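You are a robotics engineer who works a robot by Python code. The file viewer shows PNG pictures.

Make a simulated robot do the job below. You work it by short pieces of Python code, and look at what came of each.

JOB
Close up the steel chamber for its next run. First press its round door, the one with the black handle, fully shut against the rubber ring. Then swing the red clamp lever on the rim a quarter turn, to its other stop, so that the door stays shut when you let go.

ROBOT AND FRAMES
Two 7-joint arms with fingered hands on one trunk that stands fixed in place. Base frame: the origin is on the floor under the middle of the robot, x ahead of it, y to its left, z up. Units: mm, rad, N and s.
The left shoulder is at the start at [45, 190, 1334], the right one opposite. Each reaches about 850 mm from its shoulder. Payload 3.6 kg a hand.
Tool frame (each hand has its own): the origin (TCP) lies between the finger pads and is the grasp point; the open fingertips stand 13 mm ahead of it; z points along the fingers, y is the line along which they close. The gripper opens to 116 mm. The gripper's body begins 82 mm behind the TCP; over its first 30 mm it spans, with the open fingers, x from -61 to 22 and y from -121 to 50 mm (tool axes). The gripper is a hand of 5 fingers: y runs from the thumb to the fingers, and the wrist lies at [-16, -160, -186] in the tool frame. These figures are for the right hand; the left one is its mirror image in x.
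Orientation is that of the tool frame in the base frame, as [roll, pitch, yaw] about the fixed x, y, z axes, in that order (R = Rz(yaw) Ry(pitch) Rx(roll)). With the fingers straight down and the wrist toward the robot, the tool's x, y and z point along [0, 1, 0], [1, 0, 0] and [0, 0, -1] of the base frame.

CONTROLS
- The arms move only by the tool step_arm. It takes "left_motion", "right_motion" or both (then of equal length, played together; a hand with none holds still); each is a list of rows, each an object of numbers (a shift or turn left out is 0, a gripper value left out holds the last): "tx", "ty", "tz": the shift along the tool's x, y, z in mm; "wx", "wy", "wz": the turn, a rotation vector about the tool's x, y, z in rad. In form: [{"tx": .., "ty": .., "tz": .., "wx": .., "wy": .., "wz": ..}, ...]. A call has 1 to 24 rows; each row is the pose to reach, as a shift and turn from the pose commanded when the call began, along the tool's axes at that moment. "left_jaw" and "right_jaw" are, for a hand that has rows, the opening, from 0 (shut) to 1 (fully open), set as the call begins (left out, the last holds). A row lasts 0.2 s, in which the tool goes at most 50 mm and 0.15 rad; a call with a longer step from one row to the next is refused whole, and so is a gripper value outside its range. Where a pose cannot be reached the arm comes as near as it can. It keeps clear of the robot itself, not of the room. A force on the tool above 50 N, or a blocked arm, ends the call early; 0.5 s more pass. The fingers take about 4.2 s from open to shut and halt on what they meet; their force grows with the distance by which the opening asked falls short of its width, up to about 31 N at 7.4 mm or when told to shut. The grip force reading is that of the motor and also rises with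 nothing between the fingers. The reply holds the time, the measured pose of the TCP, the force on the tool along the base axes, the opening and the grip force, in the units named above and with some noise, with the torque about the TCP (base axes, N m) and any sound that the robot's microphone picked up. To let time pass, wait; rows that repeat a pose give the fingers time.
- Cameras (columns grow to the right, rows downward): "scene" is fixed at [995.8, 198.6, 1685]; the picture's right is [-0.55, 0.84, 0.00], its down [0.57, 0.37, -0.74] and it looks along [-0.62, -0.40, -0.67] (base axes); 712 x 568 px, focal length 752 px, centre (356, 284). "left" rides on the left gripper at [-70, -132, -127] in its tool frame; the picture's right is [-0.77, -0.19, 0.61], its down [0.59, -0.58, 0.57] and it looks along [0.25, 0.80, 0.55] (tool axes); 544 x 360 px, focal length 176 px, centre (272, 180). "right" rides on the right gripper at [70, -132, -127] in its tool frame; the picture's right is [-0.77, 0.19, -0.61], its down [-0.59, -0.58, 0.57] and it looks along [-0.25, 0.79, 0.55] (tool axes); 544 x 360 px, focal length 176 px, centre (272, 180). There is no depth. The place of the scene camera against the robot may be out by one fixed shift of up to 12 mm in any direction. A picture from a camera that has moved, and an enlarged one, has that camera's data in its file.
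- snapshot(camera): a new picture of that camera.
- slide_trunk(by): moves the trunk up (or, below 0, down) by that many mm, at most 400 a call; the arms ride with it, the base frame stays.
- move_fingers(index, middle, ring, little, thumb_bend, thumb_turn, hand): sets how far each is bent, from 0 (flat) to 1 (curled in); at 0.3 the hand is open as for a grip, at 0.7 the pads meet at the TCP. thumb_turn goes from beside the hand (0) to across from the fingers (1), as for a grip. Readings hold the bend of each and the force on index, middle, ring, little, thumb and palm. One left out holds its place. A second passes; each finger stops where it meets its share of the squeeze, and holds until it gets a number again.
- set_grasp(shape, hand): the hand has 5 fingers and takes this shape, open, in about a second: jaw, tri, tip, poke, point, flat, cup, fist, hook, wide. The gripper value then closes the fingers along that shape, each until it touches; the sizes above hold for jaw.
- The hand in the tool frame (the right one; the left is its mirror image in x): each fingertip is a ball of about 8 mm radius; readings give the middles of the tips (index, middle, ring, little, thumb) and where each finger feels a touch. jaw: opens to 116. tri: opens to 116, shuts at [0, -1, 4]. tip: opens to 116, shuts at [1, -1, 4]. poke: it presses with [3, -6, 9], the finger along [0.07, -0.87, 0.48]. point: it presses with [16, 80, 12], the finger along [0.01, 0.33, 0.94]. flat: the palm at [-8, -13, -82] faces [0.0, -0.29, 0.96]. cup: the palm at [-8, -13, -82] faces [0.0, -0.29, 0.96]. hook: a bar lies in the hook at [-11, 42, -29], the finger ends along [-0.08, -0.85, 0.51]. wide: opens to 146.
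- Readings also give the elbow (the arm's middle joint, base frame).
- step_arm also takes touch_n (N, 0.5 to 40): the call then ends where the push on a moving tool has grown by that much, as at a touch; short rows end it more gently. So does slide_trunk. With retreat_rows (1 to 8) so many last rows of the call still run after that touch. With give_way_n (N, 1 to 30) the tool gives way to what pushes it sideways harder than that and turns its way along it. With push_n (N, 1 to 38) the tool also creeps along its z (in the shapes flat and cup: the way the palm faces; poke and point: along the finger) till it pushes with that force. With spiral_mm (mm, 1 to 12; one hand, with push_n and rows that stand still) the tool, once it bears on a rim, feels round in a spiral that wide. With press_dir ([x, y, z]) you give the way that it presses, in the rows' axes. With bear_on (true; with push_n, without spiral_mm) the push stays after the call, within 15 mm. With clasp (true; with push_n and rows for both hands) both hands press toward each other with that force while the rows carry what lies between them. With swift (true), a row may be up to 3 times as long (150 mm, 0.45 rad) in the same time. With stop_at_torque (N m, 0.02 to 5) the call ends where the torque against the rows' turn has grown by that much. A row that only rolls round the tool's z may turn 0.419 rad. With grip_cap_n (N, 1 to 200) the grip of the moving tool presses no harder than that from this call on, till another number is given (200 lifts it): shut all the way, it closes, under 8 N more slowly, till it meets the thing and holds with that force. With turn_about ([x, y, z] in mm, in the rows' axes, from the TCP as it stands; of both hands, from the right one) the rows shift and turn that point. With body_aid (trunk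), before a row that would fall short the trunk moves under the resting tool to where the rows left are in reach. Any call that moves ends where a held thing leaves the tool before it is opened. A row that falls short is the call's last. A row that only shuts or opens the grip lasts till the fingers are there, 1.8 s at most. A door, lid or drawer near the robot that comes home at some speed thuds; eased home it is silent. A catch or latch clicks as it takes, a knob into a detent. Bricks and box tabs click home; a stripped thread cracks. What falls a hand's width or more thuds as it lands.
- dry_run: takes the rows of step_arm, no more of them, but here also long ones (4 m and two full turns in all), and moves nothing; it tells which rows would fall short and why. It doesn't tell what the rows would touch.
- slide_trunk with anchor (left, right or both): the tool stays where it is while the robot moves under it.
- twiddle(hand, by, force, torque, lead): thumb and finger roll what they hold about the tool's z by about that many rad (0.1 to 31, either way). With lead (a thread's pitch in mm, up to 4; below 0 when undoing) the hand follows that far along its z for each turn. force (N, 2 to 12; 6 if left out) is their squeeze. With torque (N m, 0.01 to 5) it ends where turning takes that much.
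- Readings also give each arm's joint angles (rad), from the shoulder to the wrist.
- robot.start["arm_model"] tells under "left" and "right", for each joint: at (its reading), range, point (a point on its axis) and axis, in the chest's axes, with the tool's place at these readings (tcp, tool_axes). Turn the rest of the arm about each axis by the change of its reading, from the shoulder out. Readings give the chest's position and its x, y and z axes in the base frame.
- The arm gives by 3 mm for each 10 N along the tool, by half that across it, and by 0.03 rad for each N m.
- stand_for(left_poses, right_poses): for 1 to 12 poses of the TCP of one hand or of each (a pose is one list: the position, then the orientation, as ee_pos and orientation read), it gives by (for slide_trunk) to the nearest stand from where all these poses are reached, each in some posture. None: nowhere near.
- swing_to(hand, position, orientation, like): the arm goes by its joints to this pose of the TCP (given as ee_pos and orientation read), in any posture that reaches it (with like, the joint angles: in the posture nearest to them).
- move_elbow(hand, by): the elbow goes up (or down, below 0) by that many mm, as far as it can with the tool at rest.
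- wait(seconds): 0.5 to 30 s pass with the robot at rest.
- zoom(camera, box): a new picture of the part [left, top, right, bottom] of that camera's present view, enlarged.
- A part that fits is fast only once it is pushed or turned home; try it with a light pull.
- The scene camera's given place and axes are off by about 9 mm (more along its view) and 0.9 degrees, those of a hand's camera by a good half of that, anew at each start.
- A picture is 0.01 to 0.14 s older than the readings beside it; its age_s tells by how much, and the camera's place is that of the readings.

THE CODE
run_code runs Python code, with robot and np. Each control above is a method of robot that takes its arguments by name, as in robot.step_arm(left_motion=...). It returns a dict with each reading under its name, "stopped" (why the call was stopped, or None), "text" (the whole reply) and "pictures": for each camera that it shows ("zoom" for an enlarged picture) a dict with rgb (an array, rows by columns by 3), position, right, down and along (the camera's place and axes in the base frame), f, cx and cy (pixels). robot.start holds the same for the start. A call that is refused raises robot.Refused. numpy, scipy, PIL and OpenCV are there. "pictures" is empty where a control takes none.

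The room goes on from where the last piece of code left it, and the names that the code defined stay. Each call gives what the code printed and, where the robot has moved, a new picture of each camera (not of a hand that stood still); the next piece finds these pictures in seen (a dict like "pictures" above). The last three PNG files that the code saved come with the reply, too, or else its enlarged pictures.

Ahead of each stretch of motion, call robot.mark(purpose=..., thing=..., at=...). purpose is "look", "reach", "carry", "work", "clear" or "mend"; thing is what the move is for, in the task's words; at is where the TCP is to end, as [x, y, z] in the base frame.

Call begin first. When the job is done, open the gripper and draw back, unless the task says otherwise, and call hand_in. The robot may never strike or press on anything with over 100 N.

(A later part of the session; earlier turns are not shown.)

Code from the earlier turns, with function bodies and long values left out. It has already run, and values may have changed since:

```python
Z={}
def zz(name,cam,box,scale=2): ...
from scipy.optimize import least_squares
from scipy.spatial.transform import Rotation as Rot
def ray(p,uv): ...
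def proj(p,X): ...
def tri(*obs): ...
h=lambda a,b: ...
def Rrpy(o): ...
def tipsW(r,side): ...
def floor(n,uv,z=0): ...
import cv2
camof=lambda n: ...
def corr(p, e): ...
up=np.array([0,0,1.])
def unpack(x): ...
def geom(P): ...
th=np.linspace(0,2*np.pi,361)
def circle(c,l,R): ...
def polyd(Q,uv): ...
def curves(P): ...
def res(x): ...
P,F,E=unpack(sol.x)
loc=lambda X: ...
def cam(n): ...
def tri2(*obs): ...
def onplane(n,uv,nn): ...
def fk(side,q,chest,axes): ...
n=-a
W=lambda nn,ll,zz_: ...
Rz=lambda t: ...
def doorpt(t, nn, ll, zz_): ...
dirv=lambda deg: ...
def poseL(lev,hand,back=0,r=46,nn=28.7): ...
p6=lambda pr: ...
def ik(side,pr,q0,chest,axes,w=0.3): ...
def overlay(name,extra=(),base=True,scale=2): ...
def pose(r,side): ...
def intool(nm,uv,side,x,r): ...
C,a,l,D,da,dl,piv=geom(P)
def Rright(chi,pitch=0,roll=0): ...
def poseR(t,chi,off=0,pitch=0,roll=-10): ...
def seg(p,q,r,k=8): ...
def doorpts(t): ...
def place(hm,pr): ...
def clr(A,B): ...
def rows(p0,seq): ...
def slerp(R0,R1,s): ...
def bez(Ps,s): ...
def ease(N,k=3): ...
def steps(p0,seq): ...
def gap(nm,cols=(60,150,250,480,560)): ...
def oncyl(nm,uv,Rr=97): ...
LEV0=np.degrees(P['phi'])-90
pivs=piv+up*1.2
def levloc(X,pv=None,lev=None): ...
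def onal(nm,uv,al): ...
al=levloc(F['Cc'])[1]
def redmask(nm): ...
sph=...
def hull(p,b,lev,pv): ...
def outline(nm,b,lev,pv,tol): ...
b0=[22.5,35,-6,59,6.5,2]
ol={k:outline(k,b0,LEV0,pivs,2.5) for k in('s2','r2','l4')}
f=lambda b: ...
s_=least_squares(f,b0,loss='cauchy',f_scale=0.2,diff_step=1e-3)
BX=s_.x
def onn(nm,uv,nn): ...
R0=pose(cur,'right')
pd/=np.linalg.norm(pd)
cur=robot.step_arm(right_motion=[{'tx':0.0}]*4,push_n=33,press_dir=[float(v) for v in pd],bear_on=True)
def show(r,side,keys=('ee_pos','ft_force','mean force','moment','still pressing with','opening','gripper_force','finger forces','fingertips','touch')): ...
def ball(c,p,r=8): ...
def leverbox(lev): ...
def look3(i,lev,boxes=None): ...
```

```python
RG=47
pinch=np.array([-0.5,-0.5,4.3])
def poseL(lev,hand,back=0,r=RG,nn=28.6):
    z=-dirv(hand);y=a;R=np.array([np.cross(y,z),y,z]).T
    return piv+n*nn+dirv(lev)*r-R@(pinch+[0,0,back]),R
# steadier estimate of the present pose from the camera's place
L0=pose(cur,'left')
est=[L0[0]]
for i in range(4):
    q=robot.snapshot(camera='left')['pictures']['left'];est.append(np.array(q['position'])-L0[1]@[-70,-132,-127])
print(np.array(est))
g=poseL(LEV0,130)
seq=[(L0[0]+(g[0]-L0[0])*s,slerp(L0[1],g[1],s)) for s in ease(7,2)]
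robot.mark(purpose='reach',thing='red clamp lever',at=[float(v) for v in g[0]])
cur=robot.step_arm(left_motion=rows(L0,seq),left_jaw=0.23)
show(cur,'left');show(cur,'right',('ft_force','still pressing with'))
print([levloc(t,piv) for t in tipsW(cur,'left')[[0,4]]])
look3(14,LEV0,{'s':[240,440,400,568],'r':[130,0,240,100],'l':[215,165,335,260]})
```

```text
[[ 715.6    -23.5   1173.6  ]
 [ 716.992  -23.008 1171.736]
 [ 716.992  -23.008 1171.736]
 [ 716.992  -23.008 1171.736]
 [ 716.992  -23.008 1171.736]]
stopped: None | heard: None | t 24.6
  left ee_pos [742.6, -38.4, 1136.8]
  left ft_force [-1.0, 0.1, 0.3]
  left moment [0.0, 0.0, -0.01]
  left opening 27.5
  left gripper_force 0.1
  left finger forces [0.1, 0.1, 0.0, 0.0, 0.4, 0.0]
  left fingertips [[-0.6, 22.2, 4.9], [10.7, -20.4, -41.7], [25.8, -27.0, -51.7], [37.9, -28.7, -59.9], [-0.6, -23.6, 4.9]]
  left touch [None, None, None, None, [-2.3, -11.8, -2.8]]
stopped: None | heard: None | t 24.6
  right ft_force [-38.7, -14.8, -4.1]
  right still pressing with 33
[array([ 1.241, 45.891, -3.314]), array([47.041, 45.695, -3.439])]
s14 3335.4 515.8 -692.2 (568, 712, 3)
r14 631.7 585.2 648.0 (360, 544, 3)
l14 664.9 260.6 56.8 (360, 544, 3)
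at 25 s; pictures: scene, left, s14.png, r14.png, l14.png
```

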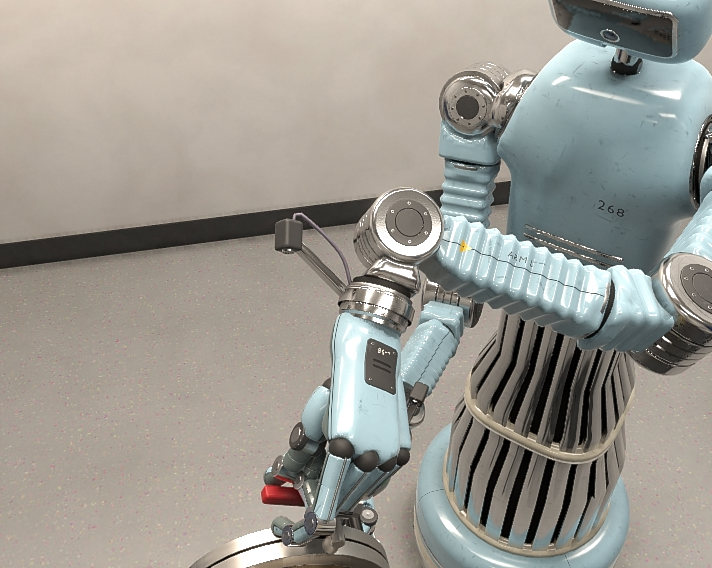

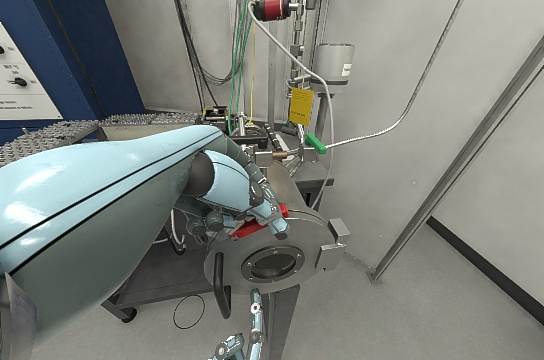

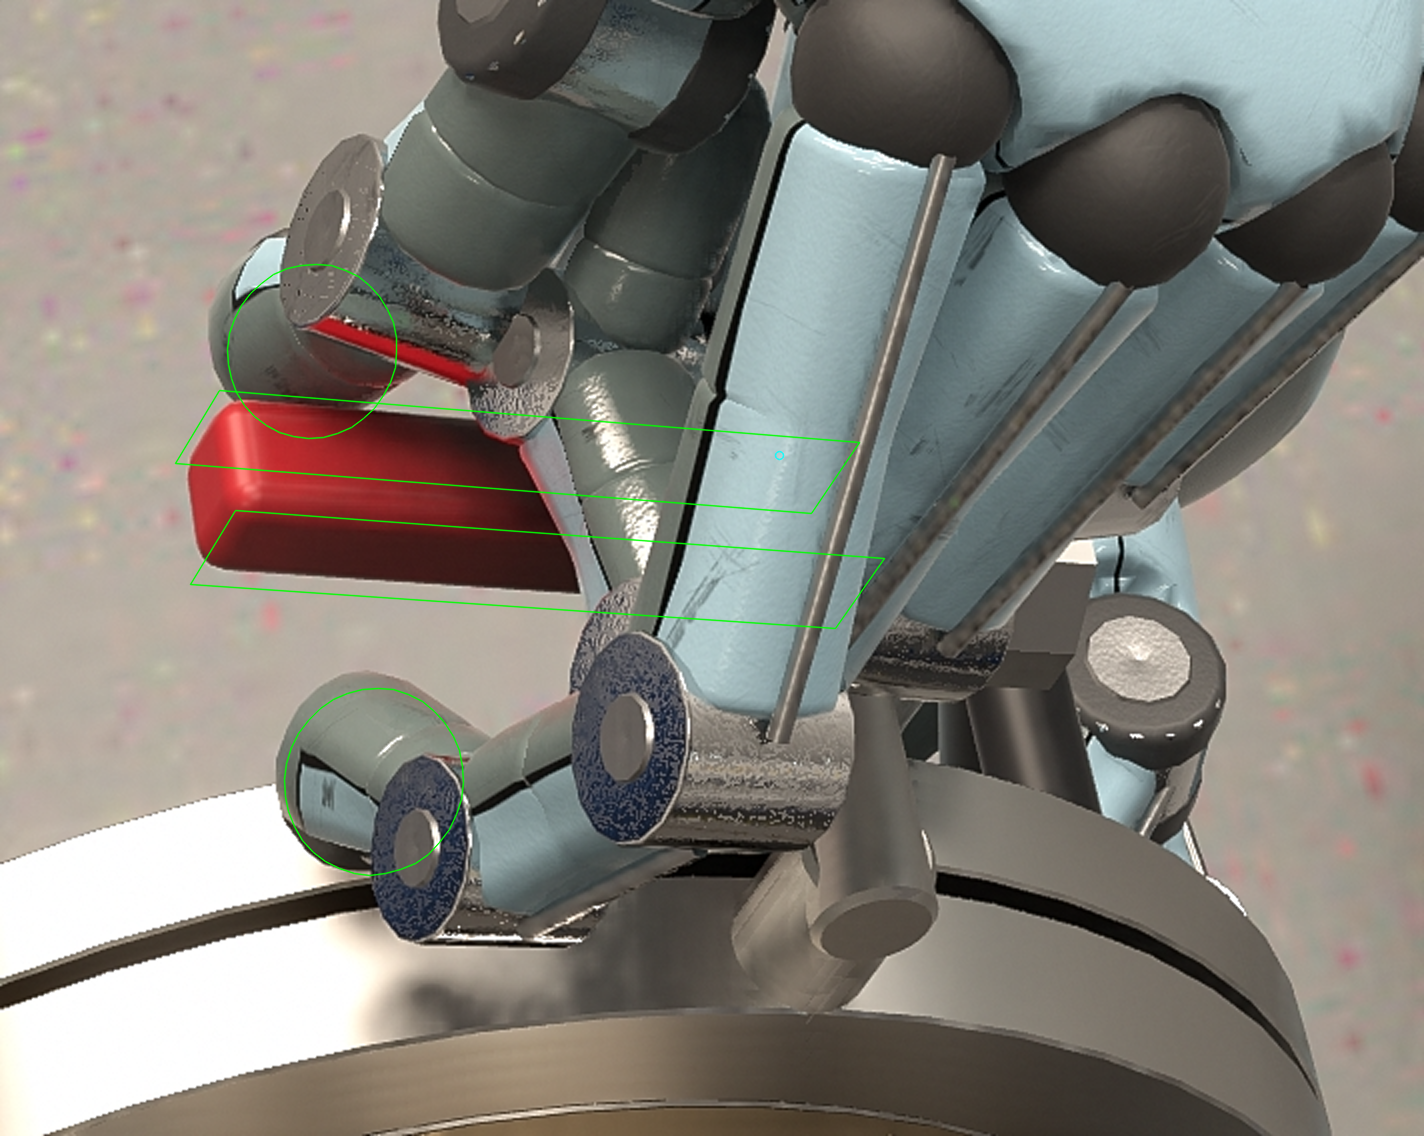

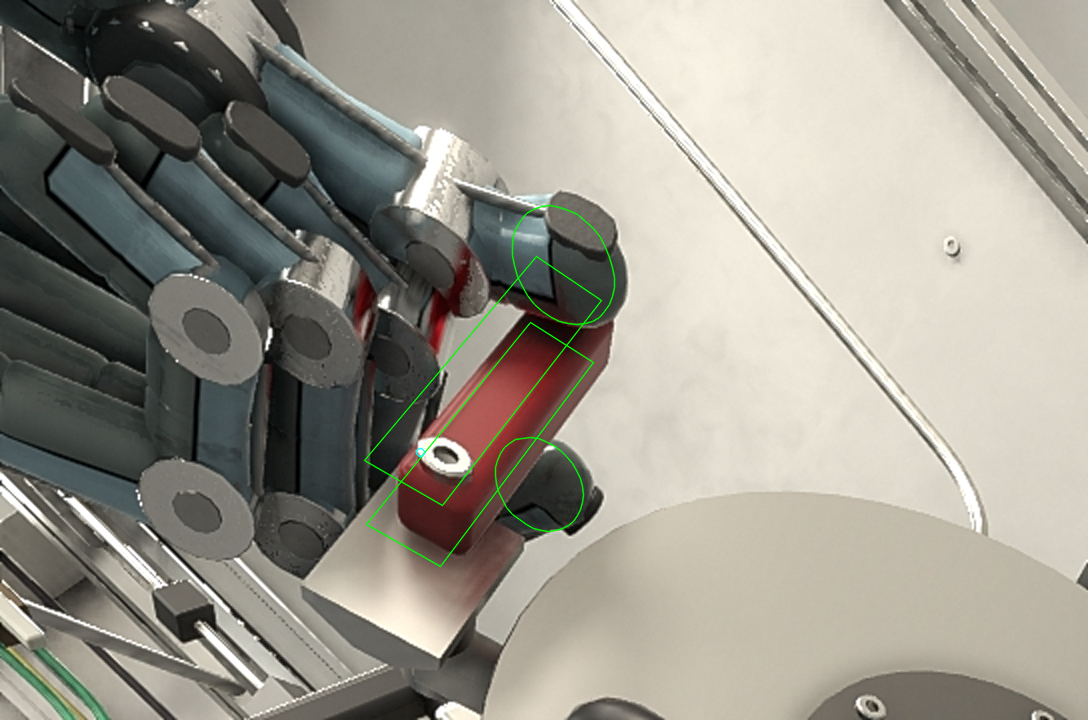

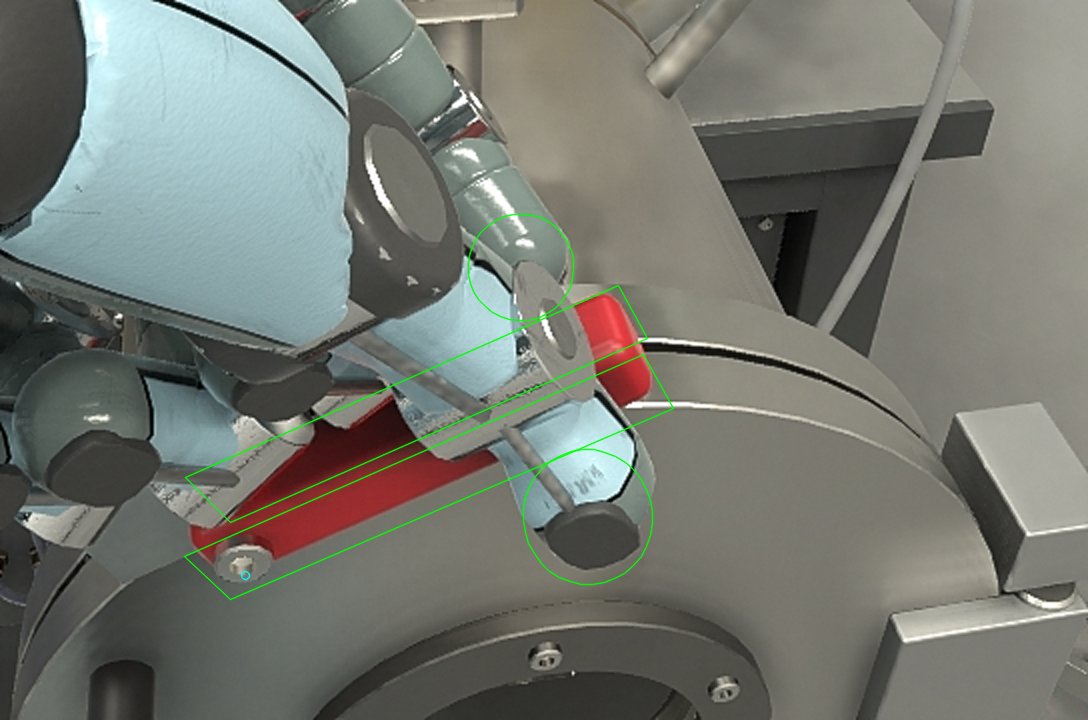

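```python
L0=pose(cur,'left')
d=L0[1].T@(n*4.2+dirv(LEV0+90)*2.0+dirv(LEV0)*0.8)
robot.mark(purpose='reach',thing='red clamp lever',at=[float(v) for v in L0[0]+L0[1]@d])
rw=[dict(tx=float(d[0]*s),ty=float(d[1]*s),tz=float(d[2]*s)) for s in(0.7,1,1,1,1,1)]
cur=robot.step_arm(left_motion=rw,left_jaw=0.0)
show(cur,'left');show(cur,'right',('ft_force','still pressing with','fingertips'))
print([levloc(t,piv) for t in tipsW(cur,'left')[[0,4]]])
def touchW(r,side):
    p,R=pose(r,side);return [p+R@t for t in r.get(side+'_touch',[]) if t is not None]
print([levloc(t,piv) for t in touchW(cur,'left')])
look3(15,LEV0,{'s':[240,440,400,568],'r':[130,0,240,100],'l':[215,165,335,260]})
```

```text
stopped: None | heard: None | t 26.3
  left ee_pos [739.6, -41.4, 1139.0]
  left ft_force [1.1, 0.6, -0.9]
  left mean force [0.17, 0.14, -0.14]
  left moment [-0.02, -0.01, -0.05]
  left opening 8.9
  left gripper_force 31.0
  left finger forces [6.0, 0.1, 0.0, 0.0, 5.3, 0.1]
  left fingertips [[-1.0, 9.6, 4.3], [9.4, -21.3, -42.5], [24.8, -26.9, -52.8], [37.0, -28.6, -60.8], [-0.1, -14.8, 3.8]]
  left touch [[-1.0, 5.0, 4.6], None, None, None, [-1.2, -7.5, 3.8]]
stopped: None | heard: None | t 26.3
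  right ft_force [-41.0, -16.5, -3.9]
  right still pressing with 33
  right fingertips [[15.2, 76.3, 4.6], [-9.9, -26.9, -53.6], [-25.0, -31.8, -60.0], [-38.7, -32.5, -67.2], [18.2, 29.2, -36.7]]
[array([18.089, 46.999, -0.693]), array([42.487, 45.942, -0.475])]
[array([22.689, 47.068, -0.987]), array([35.189, 47.02 , -0.177])]
s15 3335.4 515.8 -692.2 (568, 712, 3)
r15 631.7 585.2 648.0 (360, 544, 3)
l15 664.9 260.6 56.8 (360, 544, 3)
at 26 s; pictures: scene, left, s15.png, r15.png, l15.png
```

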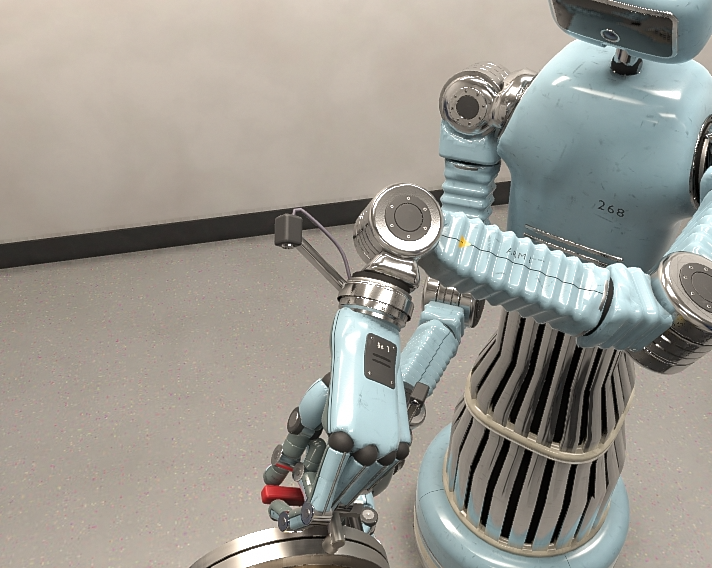

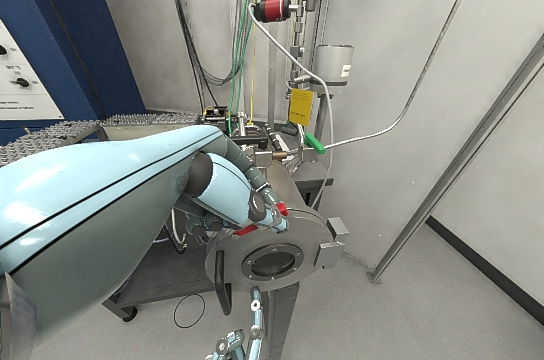

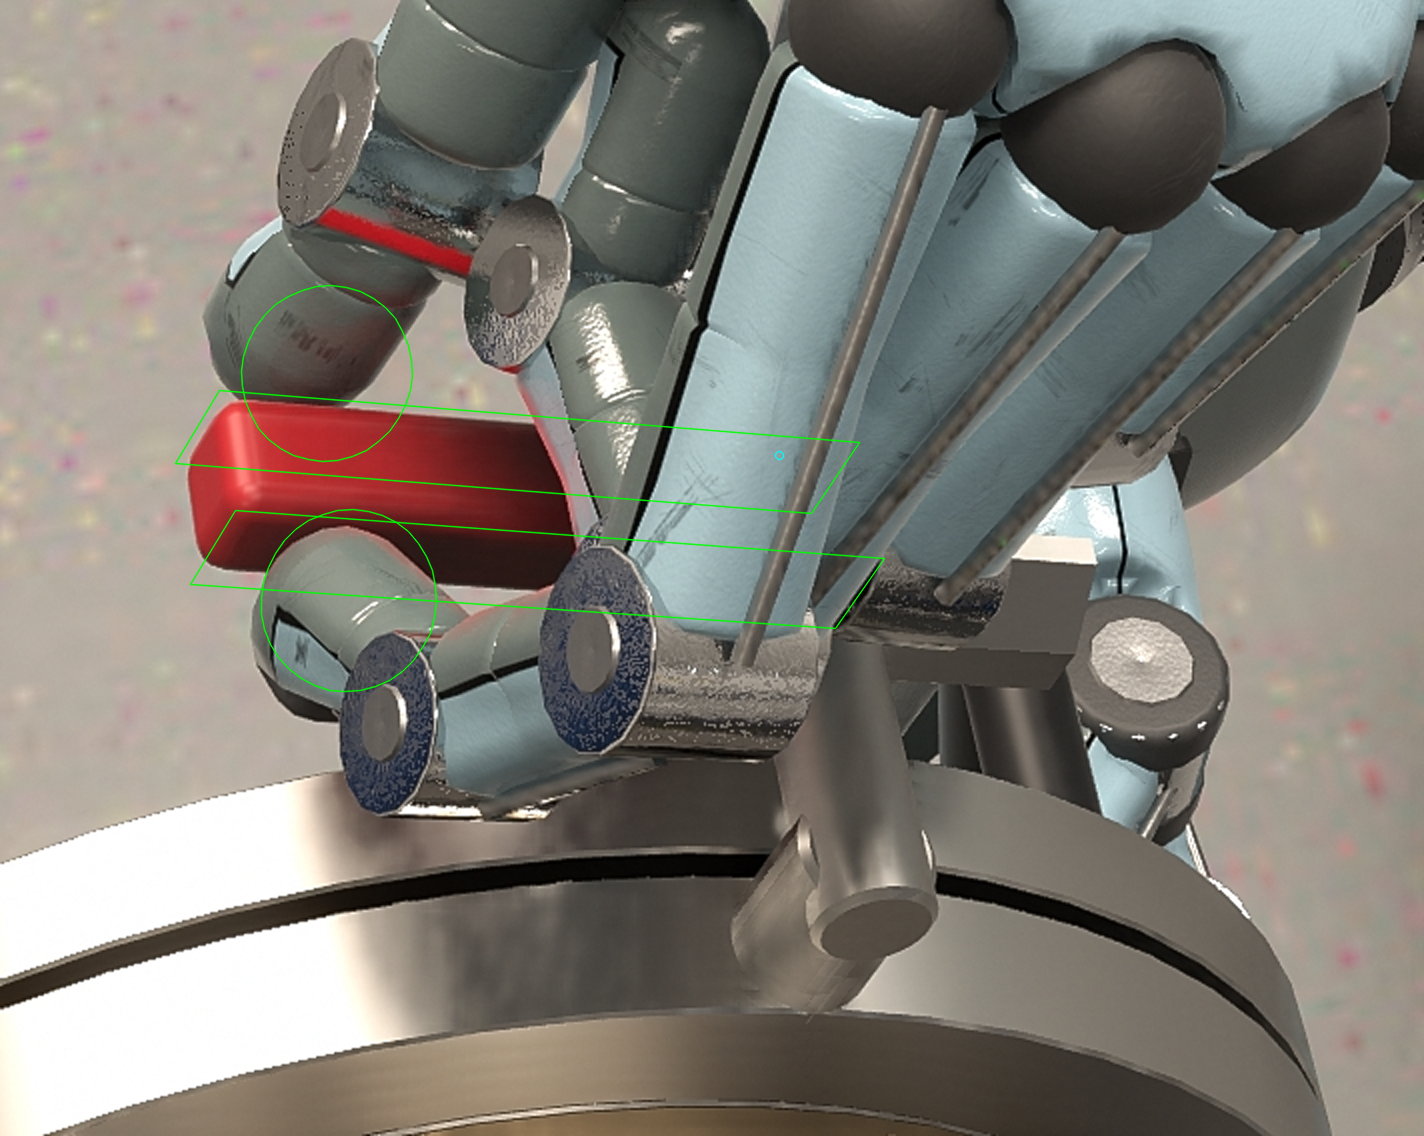

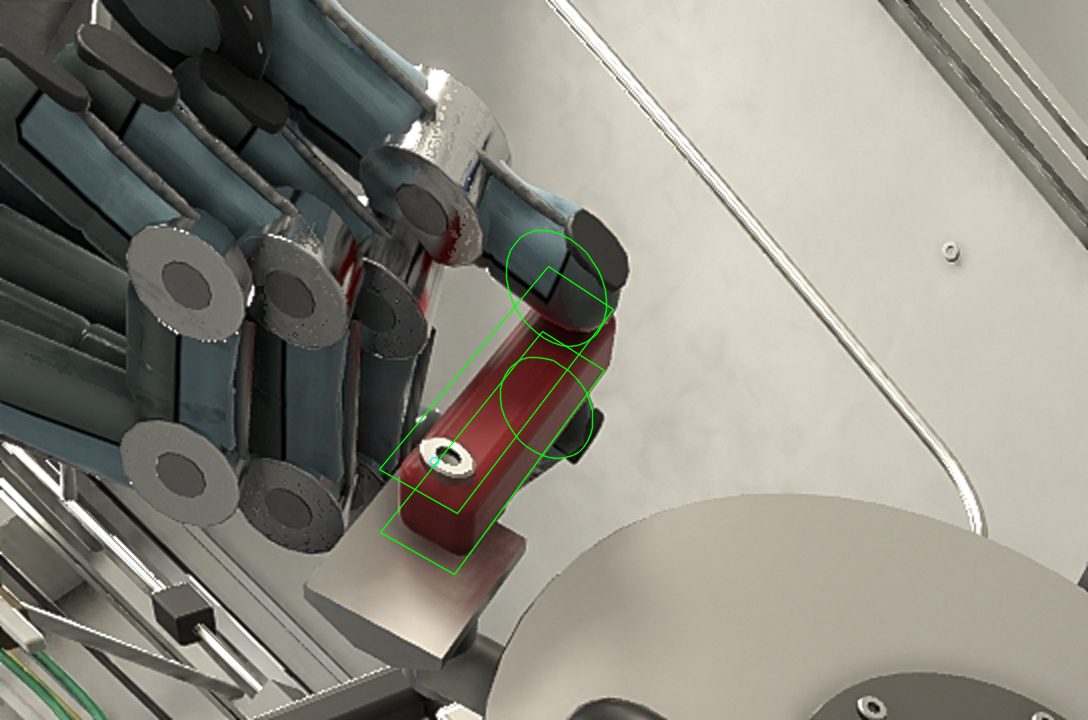

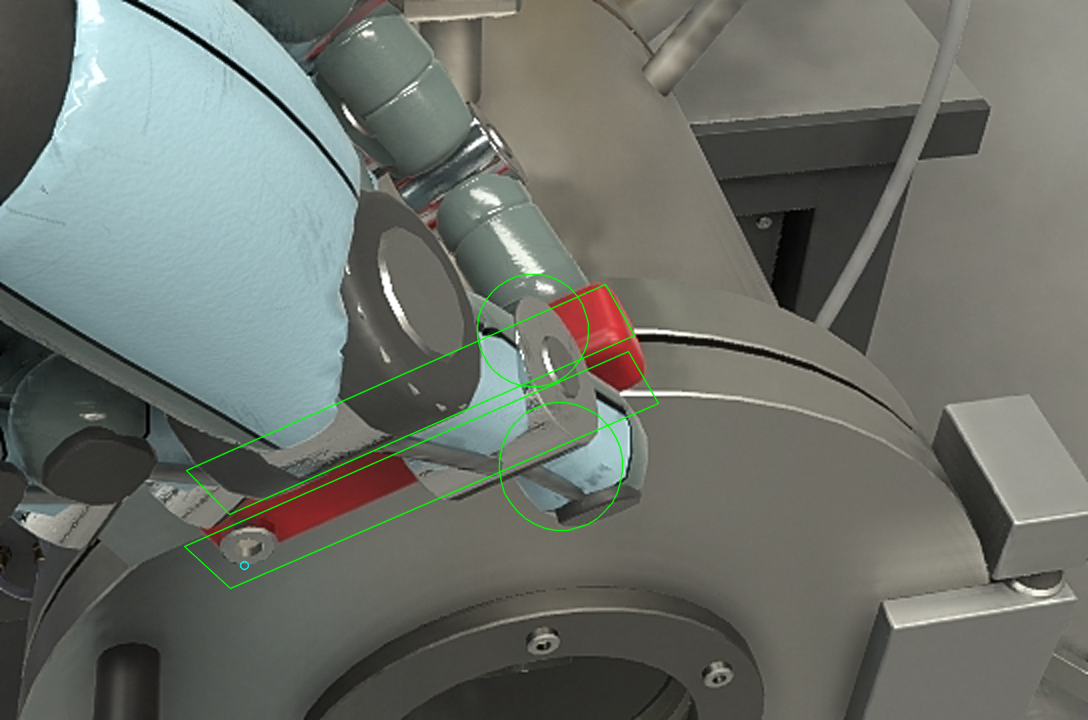

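```python
w=robot.wait(seconds=0.6)
show(w,'right',('ee_pos','ft_force','mean force','still pressing with','finger forces','fingertips'));show(w,'left',('ee_pos','mean force','finger forces'))
print(w['chest position'],cur['chest position'],cur['right_ee_pos'])
cur=w
```

```text
stopped: None | heard: None | t 26.9
  right ee_pos [658.2, 3.9, 912.3]
  right ft_force [-41.8, -15.9, -4.3]
  right mean force [-40.63, -16.22, -4.23]
  right still pressing with 33
  right finger forces [48.7, 0.0, 0.1, 0.0, 0.0, 0.1]
  right fingertips [[15.1, 77.3, 5.7], [-9.9, -26.9, -53.6], [-25.0, -31.8, -60.0], [-38.7, -32.5, -67.2], [18.2, 29.2, -36.7]]
stopped: None | heard: None | t 26.9
  left ee_pos [739.2, -42.3, 1137.8]
  left mean force [-1.08, 0.75, 0.03]
  left finger forces [26.0, 0.0, 0.0, 0.0, 27.2, 0.0]
[34.0, -2.5, 1145.7] [34.3, -2.6, 1145.7] [658.3, 4.2, 912.4]
at 27 s; pictures: scene
```

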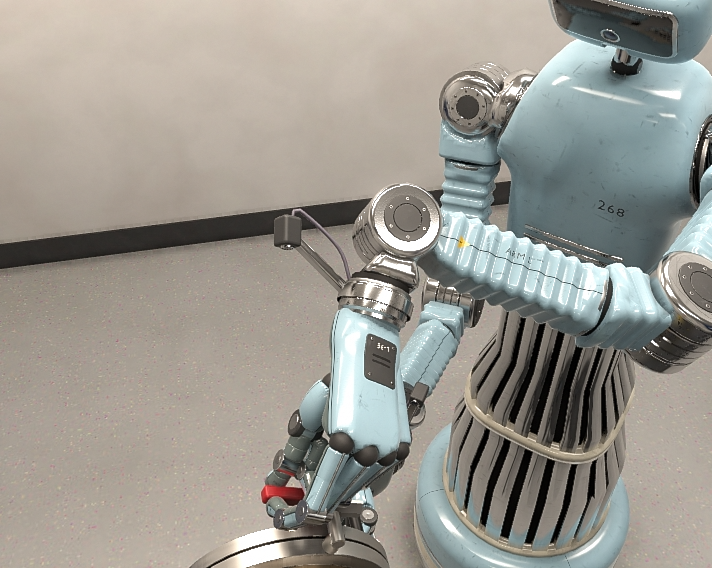

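```python
L0=pose(cur,'left')
pc=np.array([-1.1,-1.2,4.2]);c0=L0[0]+L0[1]@pc
print(levloc(c0,piv))
c0m=piv+n*28.8+dirv(LEV0)*47-dirv(LEV0+90)*0.8
Rn=lambda deg:Rot.from_rotvec(n*np.radians(deg)).as_matrix()
print(Rn(90)@dirv(25),dirv(115))
def swing(d):
    R=Rn(d*55/90)@L0[1];return c0+(piv+Rn(d)@(c0m-piv)-c0m)-R@pc,R
angs=np.r_[2,np.linspace(6,82,15),85.5,88,90,91.5,93]
seq=[swing(d) for d in angs]
dr=robot.dry_run(left_motion=rows(L0,seq));print(dr['text'],steps(L0,seq))
if 'every row is in reach' in dr['text']:
    robot.mark(purpose='work',thing='red clamp lever',at=[float(v) for v in swing(90)[0]])
    cur=robot.step_arm(left_motion=rows(L0,seq),touch_n=14)
    show(cur,'left');show(cur,'right',('ft_force','still pressing with'))
    print([levloc(t,piv,LEV0+90) for t in touchW(cur,'left')])
    look3(16,LEV0+90,{'s':[260,420,445,568],'r':[100,0,240,130],'l':[180,165,340,290]})
```

```text
[29.802 46.859 -1.826]
[-0.297  0.301  0.906] [-0.297  0.301  0.906]
every row is in reach
left fingertips at the last pose, as now bent (base frame): [[704.0, 8.0, 1163.0], [649.0, 22.0, 1143.0], [636.0, 25.0, 1126.0], [630.0, 29.0, 1114.0], [687.0, -7.0, 1161.0]] (np.float64(4.459315192960567), 0.05790060534393916)
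stopped: None | heard: None | t 31.6
  left ee_pos [696.7, 2.0, 1159.4]
  left ft_force [7.3, -3.0, -3.4]
  left moment [0.04, -0.07, 0.06]
  left opening 7.0
  left gripper_force 31.3
  left finger forces [29.1, 0.0, 0.1, 0.0, 26.5, 0.0]
  left fingertips [[-2.1, 10.0, 3.9], [8.7, -20.0, -55.6], [26.7, -24.9, -64.3], [37.5, -26.8, -72.8], [-1.5, -12.8, 3.1]]
  left touch [[-2.3, 5.7, 4.1], None, None, None, [-2.2, -7.9, 2.6]]
stopped: None | heard: None | t 31.6
  right ft_force [-32.6, -24.7, -0.2]
  right still pressing with 33
[array([22.023, 48.297, -2.749]), array([35.614, 48.652, -1.203])]
s16 2884.7 369.4 -521.9 (568, 712, 3)
r16 485.9 554.5 498.5 (360, 544, 3)
l16 505.3 306.6 43.2 (360, 544, 3)
at 32 s; pictures: scene, right, left, s16.png, r16.png, l16.png
```

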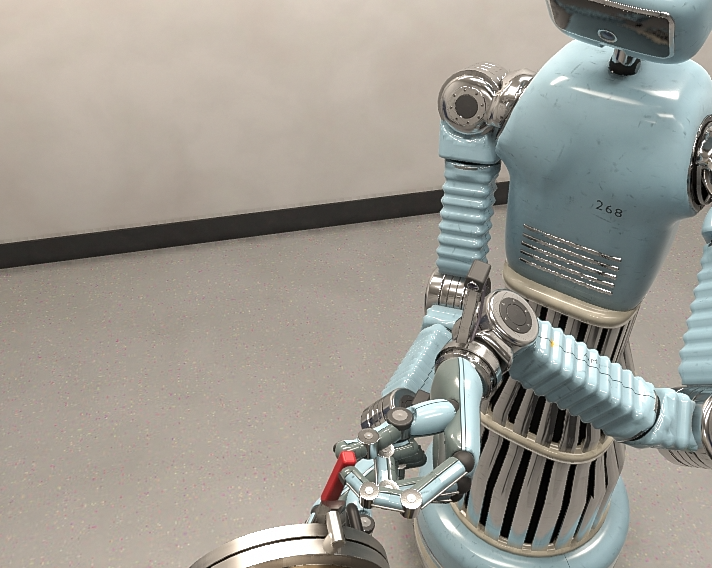

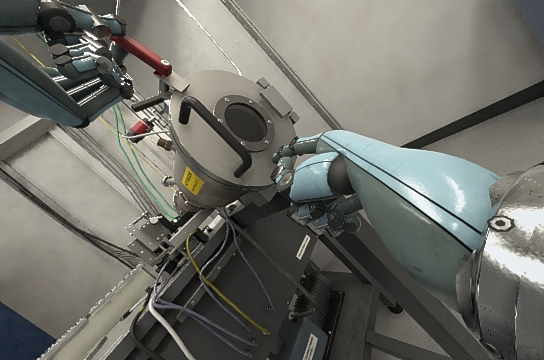

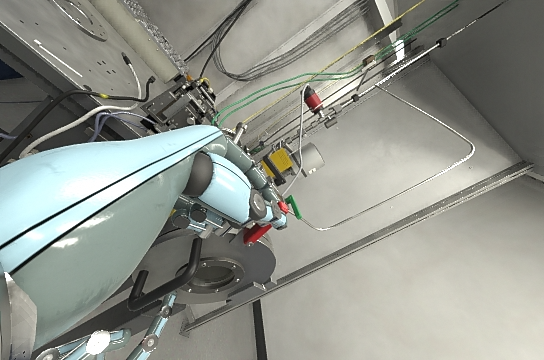

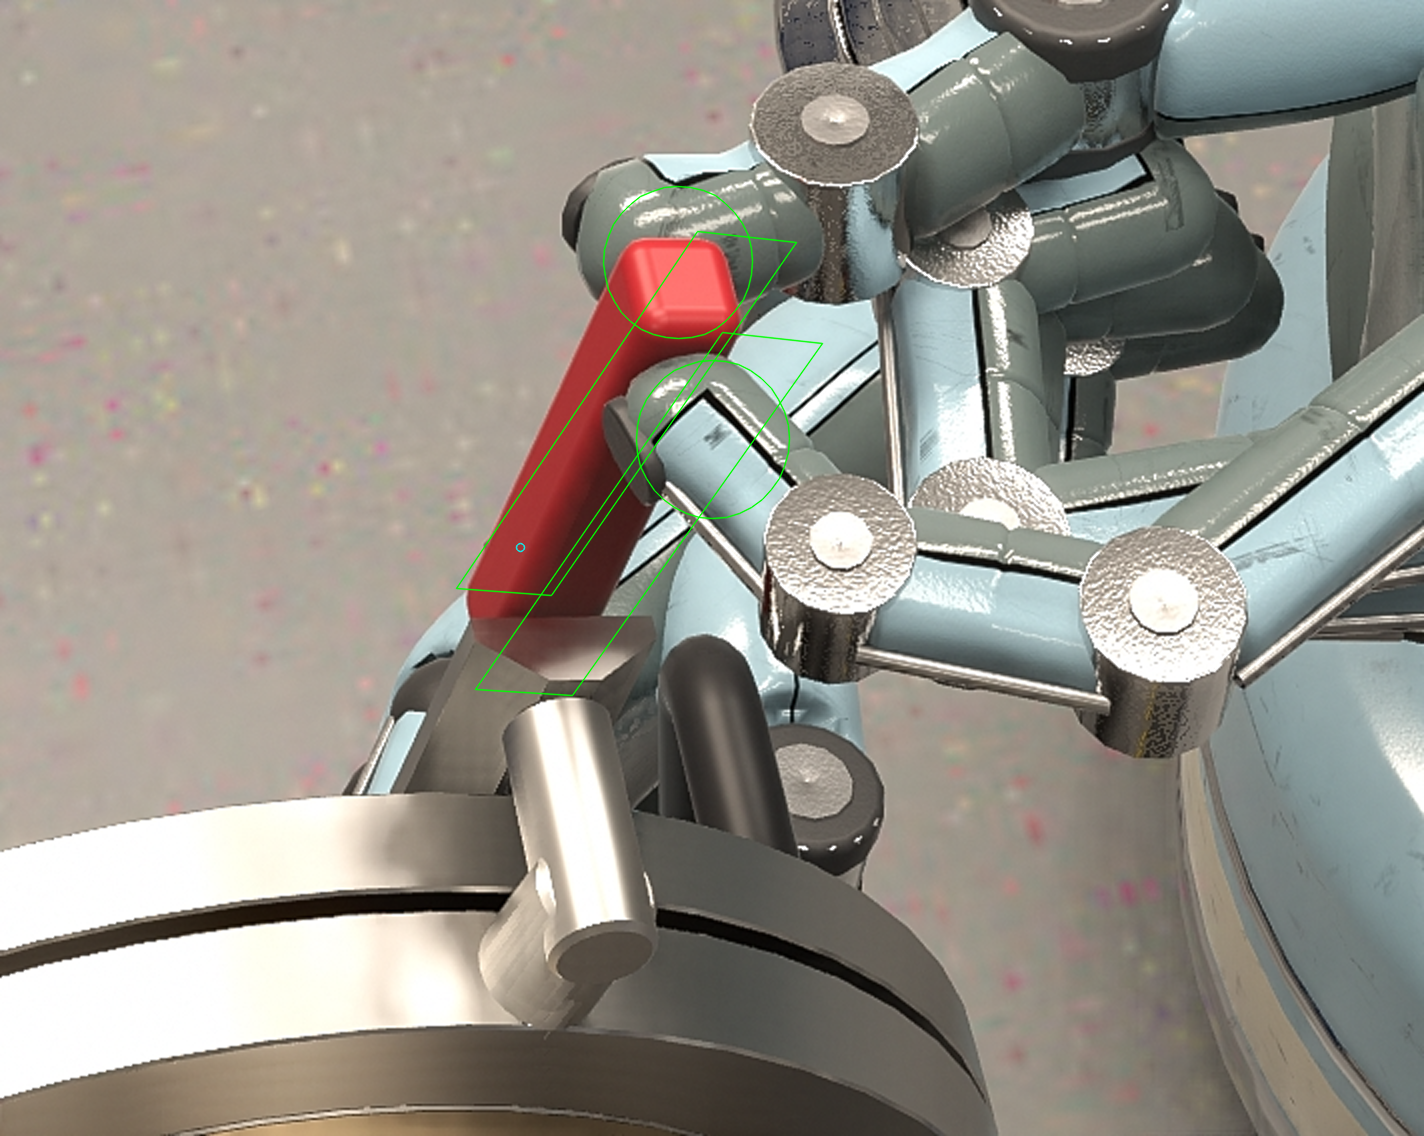

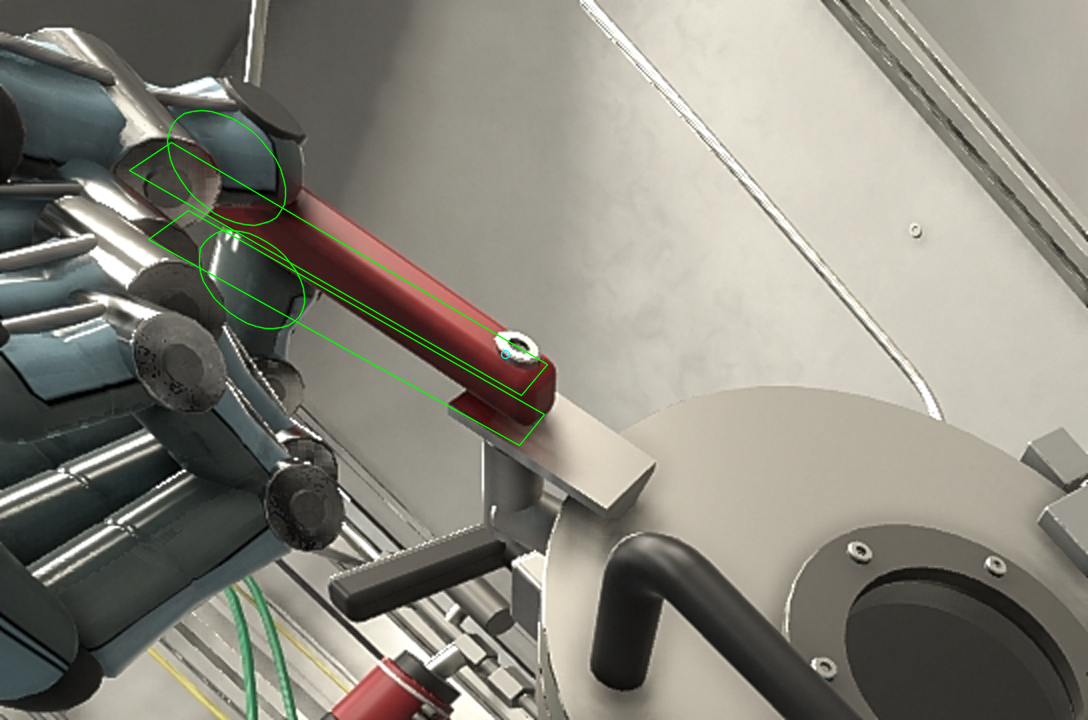

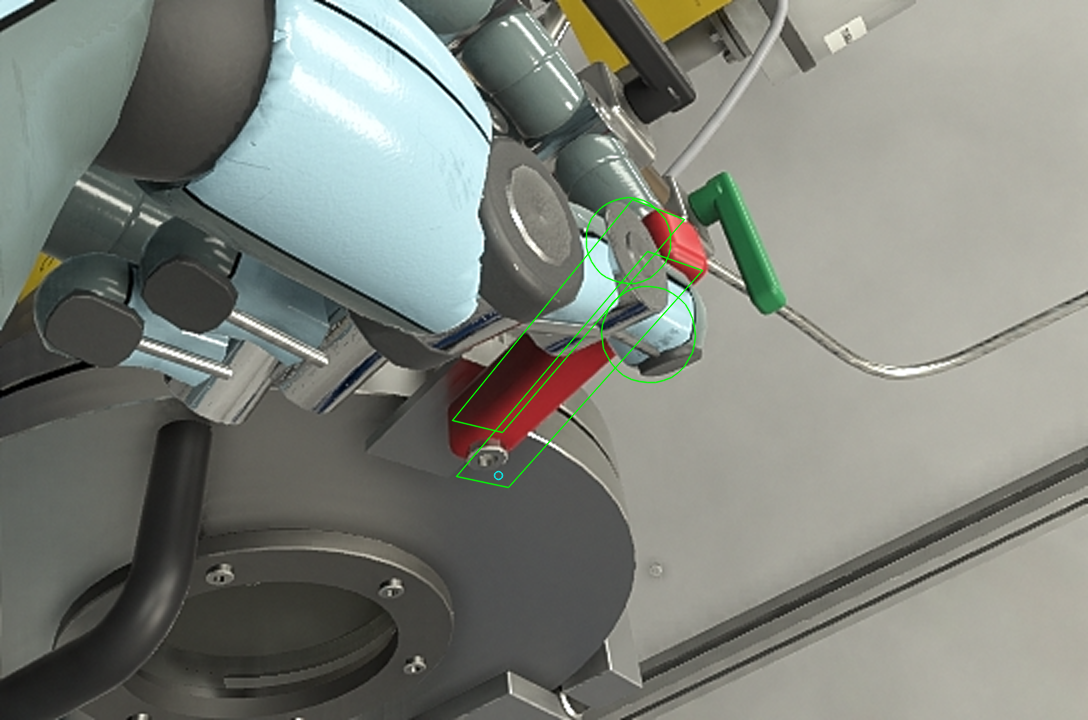

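```python
def levangle(nm):
    m=redmask(nm);cs,_=cv2.findContours(m,cv2.RETR_EXTERNAL,cv2.CHAIN_APPROX_NONE);pts_=np.vstack([c[:,0] for c in cs if len(c)>60])[::3]+0.5
    sc=Z[nm]['f']/((pivs-cam(nm)['position'])@cam(nm)['along'])
    A_=np.arange(70,100,0.25);cost=[]
    for d in A_:
        Q=hull(cam(nm),BX,LEV0+d,pivs);cost.append(sum(min(abs(polyd(Q,p))/sc,0.8) for p in pts_))
    return A_[np.argmin(cost)]
a1=levangle('s16');print('lever at',a1)
L1=swing(93)
def swing2(d):
    R=Rn(d*55/90)@L1[1];return L1[0]+L1[1]@pc+48.5*(dirv(LEV0+a1+d)-dirv(LEV0+a1))-R@pc,R
seq=[swing2(d) for d in np.linspace(1.5,90-a1+6,10)]
robot.mark(purpose='work',thing='red clamp lever',at=[float(v) for v in np.array(cur['left_ee_pos'])+swing2(90-a1)[0]-L1[0]])
cur=robot.step_arm(left_motion=rows(L1,seq),touch_n=10)
show(cur,'left');show(cur,'right',('ft_force','still pressing with'))
print([levloc(t,piv,LEV0+90) for t in touchW(cur,'left')],'tangential',np.array(cur['left_ft_force'])@dirv(LEV0+180))
look3(17,LEV0+90,{'s':[260,420,445,568],'r':[100,0,240,130]});print('lever at',levangle('s17'))
```

```text
lever at 82.0
stopped: stopped in row 10 (left hand): the force on the tool changed by as much as was asked; the commanded pose now lies on the row's line, as far along as the tool got | heard: None | t 34.4
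  left ee_pos [694.1, 4.3, 1156.0]
  left ft_force [4.2, -3.9, -4.0]
  left moment [0.02, -0.04, 0.03]
  left opening 7.3
  left gripper_force 31.3
  left finger forces [27.5, 0.0, 0.0, 0.1, 26.9, 0.0]
  left fingertips [[-2.1, 10.0, 3.9], [8.7, -20.0, -55.6], [26.7, -24.9, -64.3], [37.5, -26.8, -72.8], [-2.7, -13.2, 3.1]]
  left touch [[-1.9, 5.4, 3.8], None, None, None, [-3.0, -8.8, 2.5]]
stopped: stopped in row 10 (left hand): the force on the tool changed by as much as was asked; the commanded pose now lies on the row's line, as far along as the tool got | heard: None | t 34.4
  right ft_force [-19.0, -35.3, 4.9]
  right still pressing with 33
[array([22.55 , 46.996,  2.377]), array([36.755, 48.2  ,  3.527])] tangential -3.5115399383792885
s17 2884.7 369.4 -521.9 (568, 712, 3)
r17 485.9 554.5 498.5 (360, 544, 3)
lever at 89.5
at 34 s; pictures: scene, right, left, s17.png, r17.png
```

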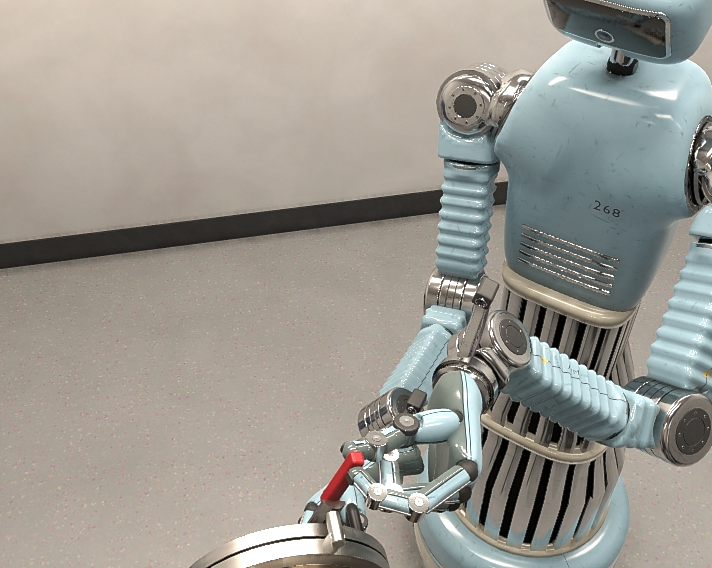

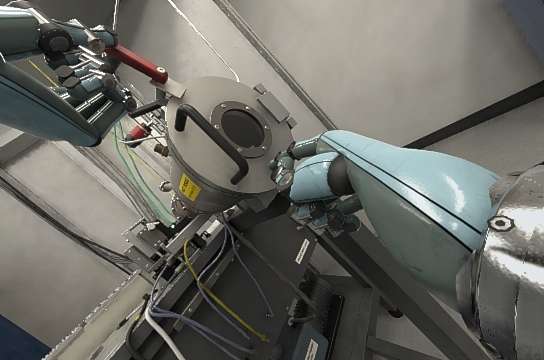

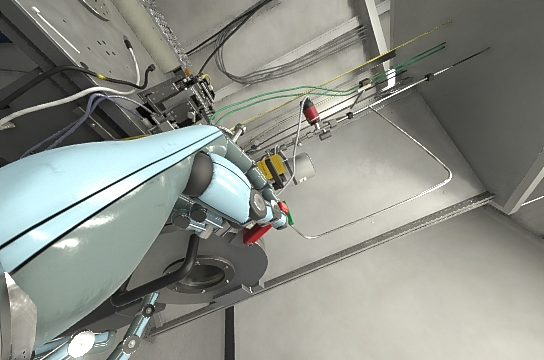

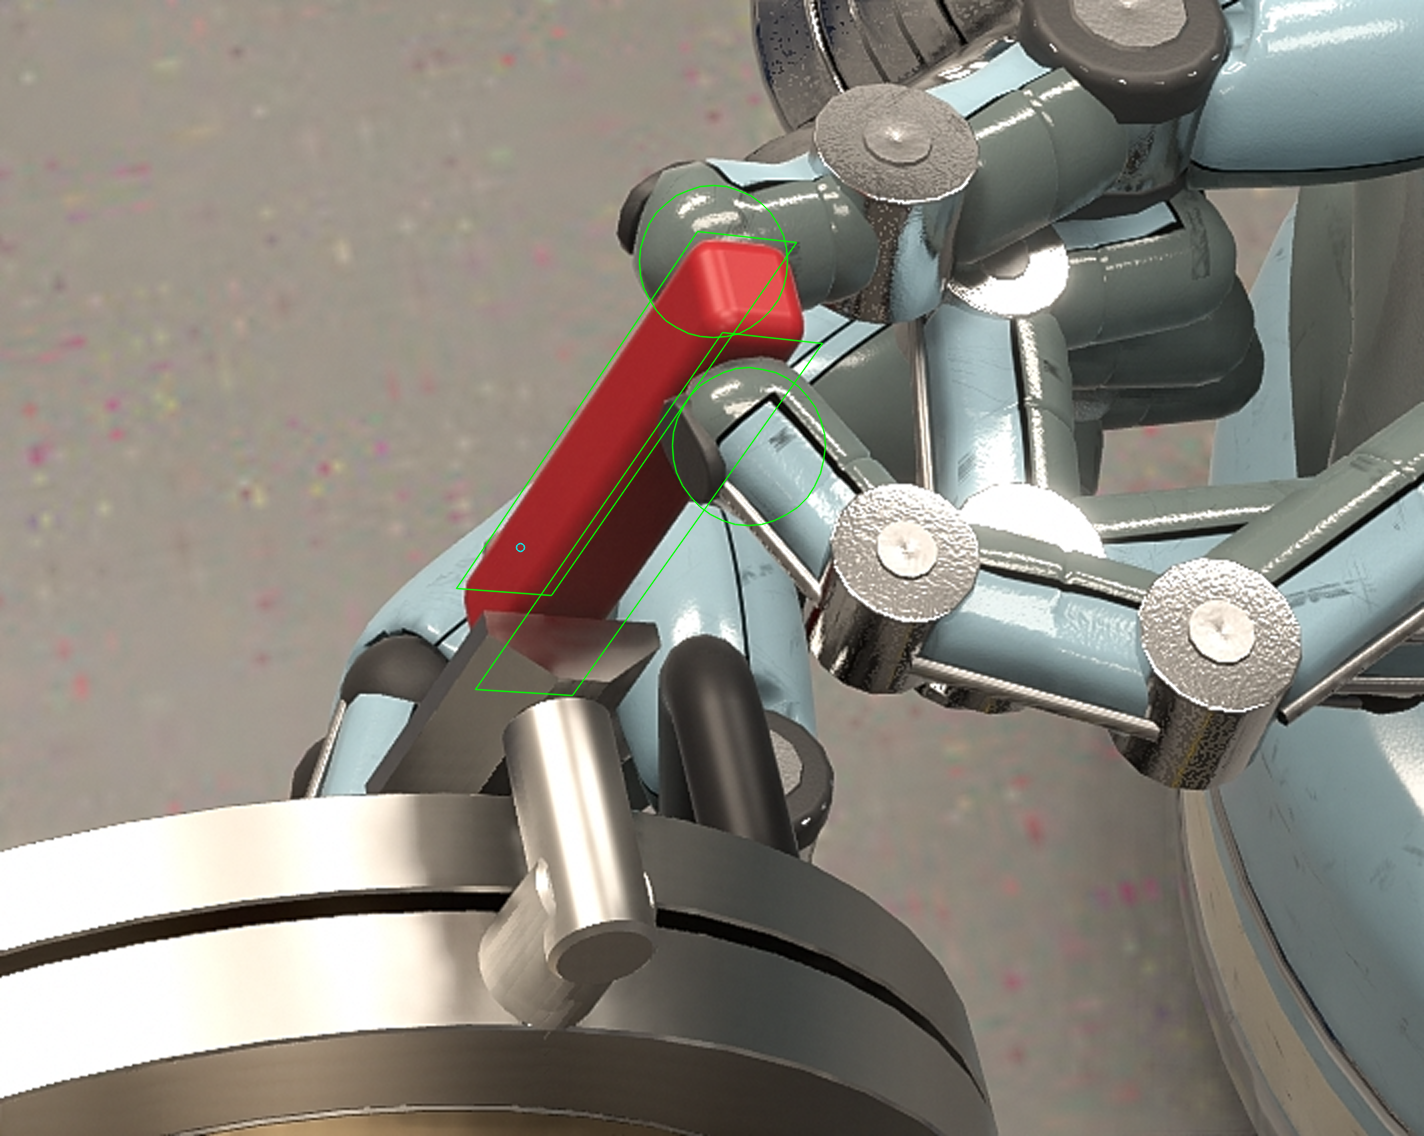

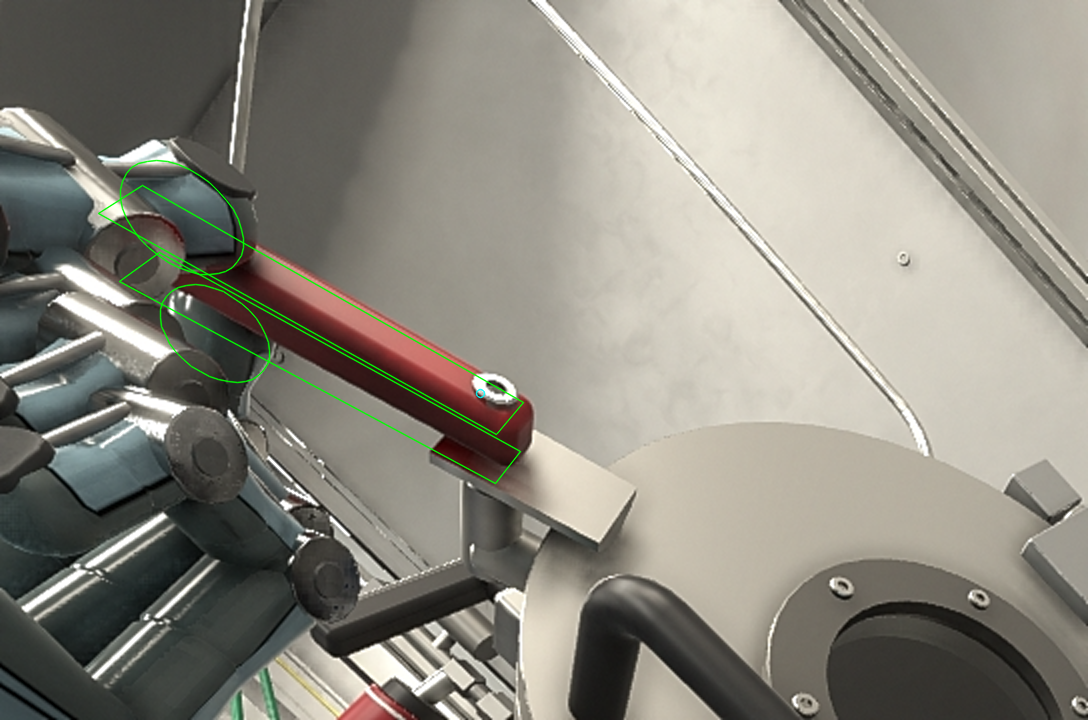

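```python
show(cur,'right');print([loc(t) for t in tipsW(cur,'right')],[loc(t) for t in touchW(cur,'right')],cur['right_orientation'])
L0=pose(cur,'left');R0=pose(cur,'right')
endL=L0[0]+l*120+n*90+up*20
sL=[L0]*3+[(bez([L0[0],L0[0]+l*60+up*5,L0[0]+l*100+n*20+up*15,endL],s),L0[1]) for s in ease(11)]
sR=[(R0[0]+n*d,R0[1]) for d in np.r_[1.5,4,7,7+125*ease(11)]]
print(robot.dry_run(left_motion=rows(L0,sL),right_motion=rows(R0,sR))['text'])
zz('l17','left',[90,225,290,360])
```

```text
stopped: stopped in row 10 (left hand): the force on the tool changed by as much as was asked; the commanded pose now lies on the row's line, as far along as the tool got | heard: None | t 34.4
  right ee_pos [672.7, -3.1, 916.6]
  right ft_force [-19.0, -35.3, 4.9]
  right moment [0.81, -0.92, -3.28]
  right still pressing with 33
  right opening 0.0
  right gripper_force 0.0
  right finger forces [38.1, 0.1, 0.0, 0.0, 0.1, 0.1]
  right fingertips [[14.5, 77.6, 4.7], [-9.9, -26.9, -53.6], [-25.0, -31.8, -60.0], [-38.7, -32.5, -67.2], [18.2, 29.2, -36.7]]
  right touch [[13.6, 86.4, 7.6], None, None, None, None]
[array([ 19.913,  13.575, -71.4  ]), array([ 107.461,   88.502, -111.844]), array([ 114.768,   88.34 , -127.322]), array([ 121.551,   84.265, -140.642]), array([ 74.434,  46.526, -74.835])] [array([ 14.389,   6.103, -70.823])] [1.781, -1.387, 2.46]
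every row is in reach
left fingertips at the last pose, as now bent (base frame): [[552.0, 35.0, 1181.0], [493.0, 53.0, 1156.0], [485.0, 54.0, 1137.0], [481.0, 55.0, 1123.0], [535.0, 20.0, 1182.0]]
right fingertips at the last pose, as now bent (base frame): [[665.0, -96.0, 947.0], [551.0, -120.0, 910.0], [547.0, -126.0, 896.0], [546.0, -133.0, 883.0], [606.0, -118.0, 945.0]]
l17 467.9 490.7 -120.0 (360, 544, 3)
at 34 s; pictures: scene, l17.png
```

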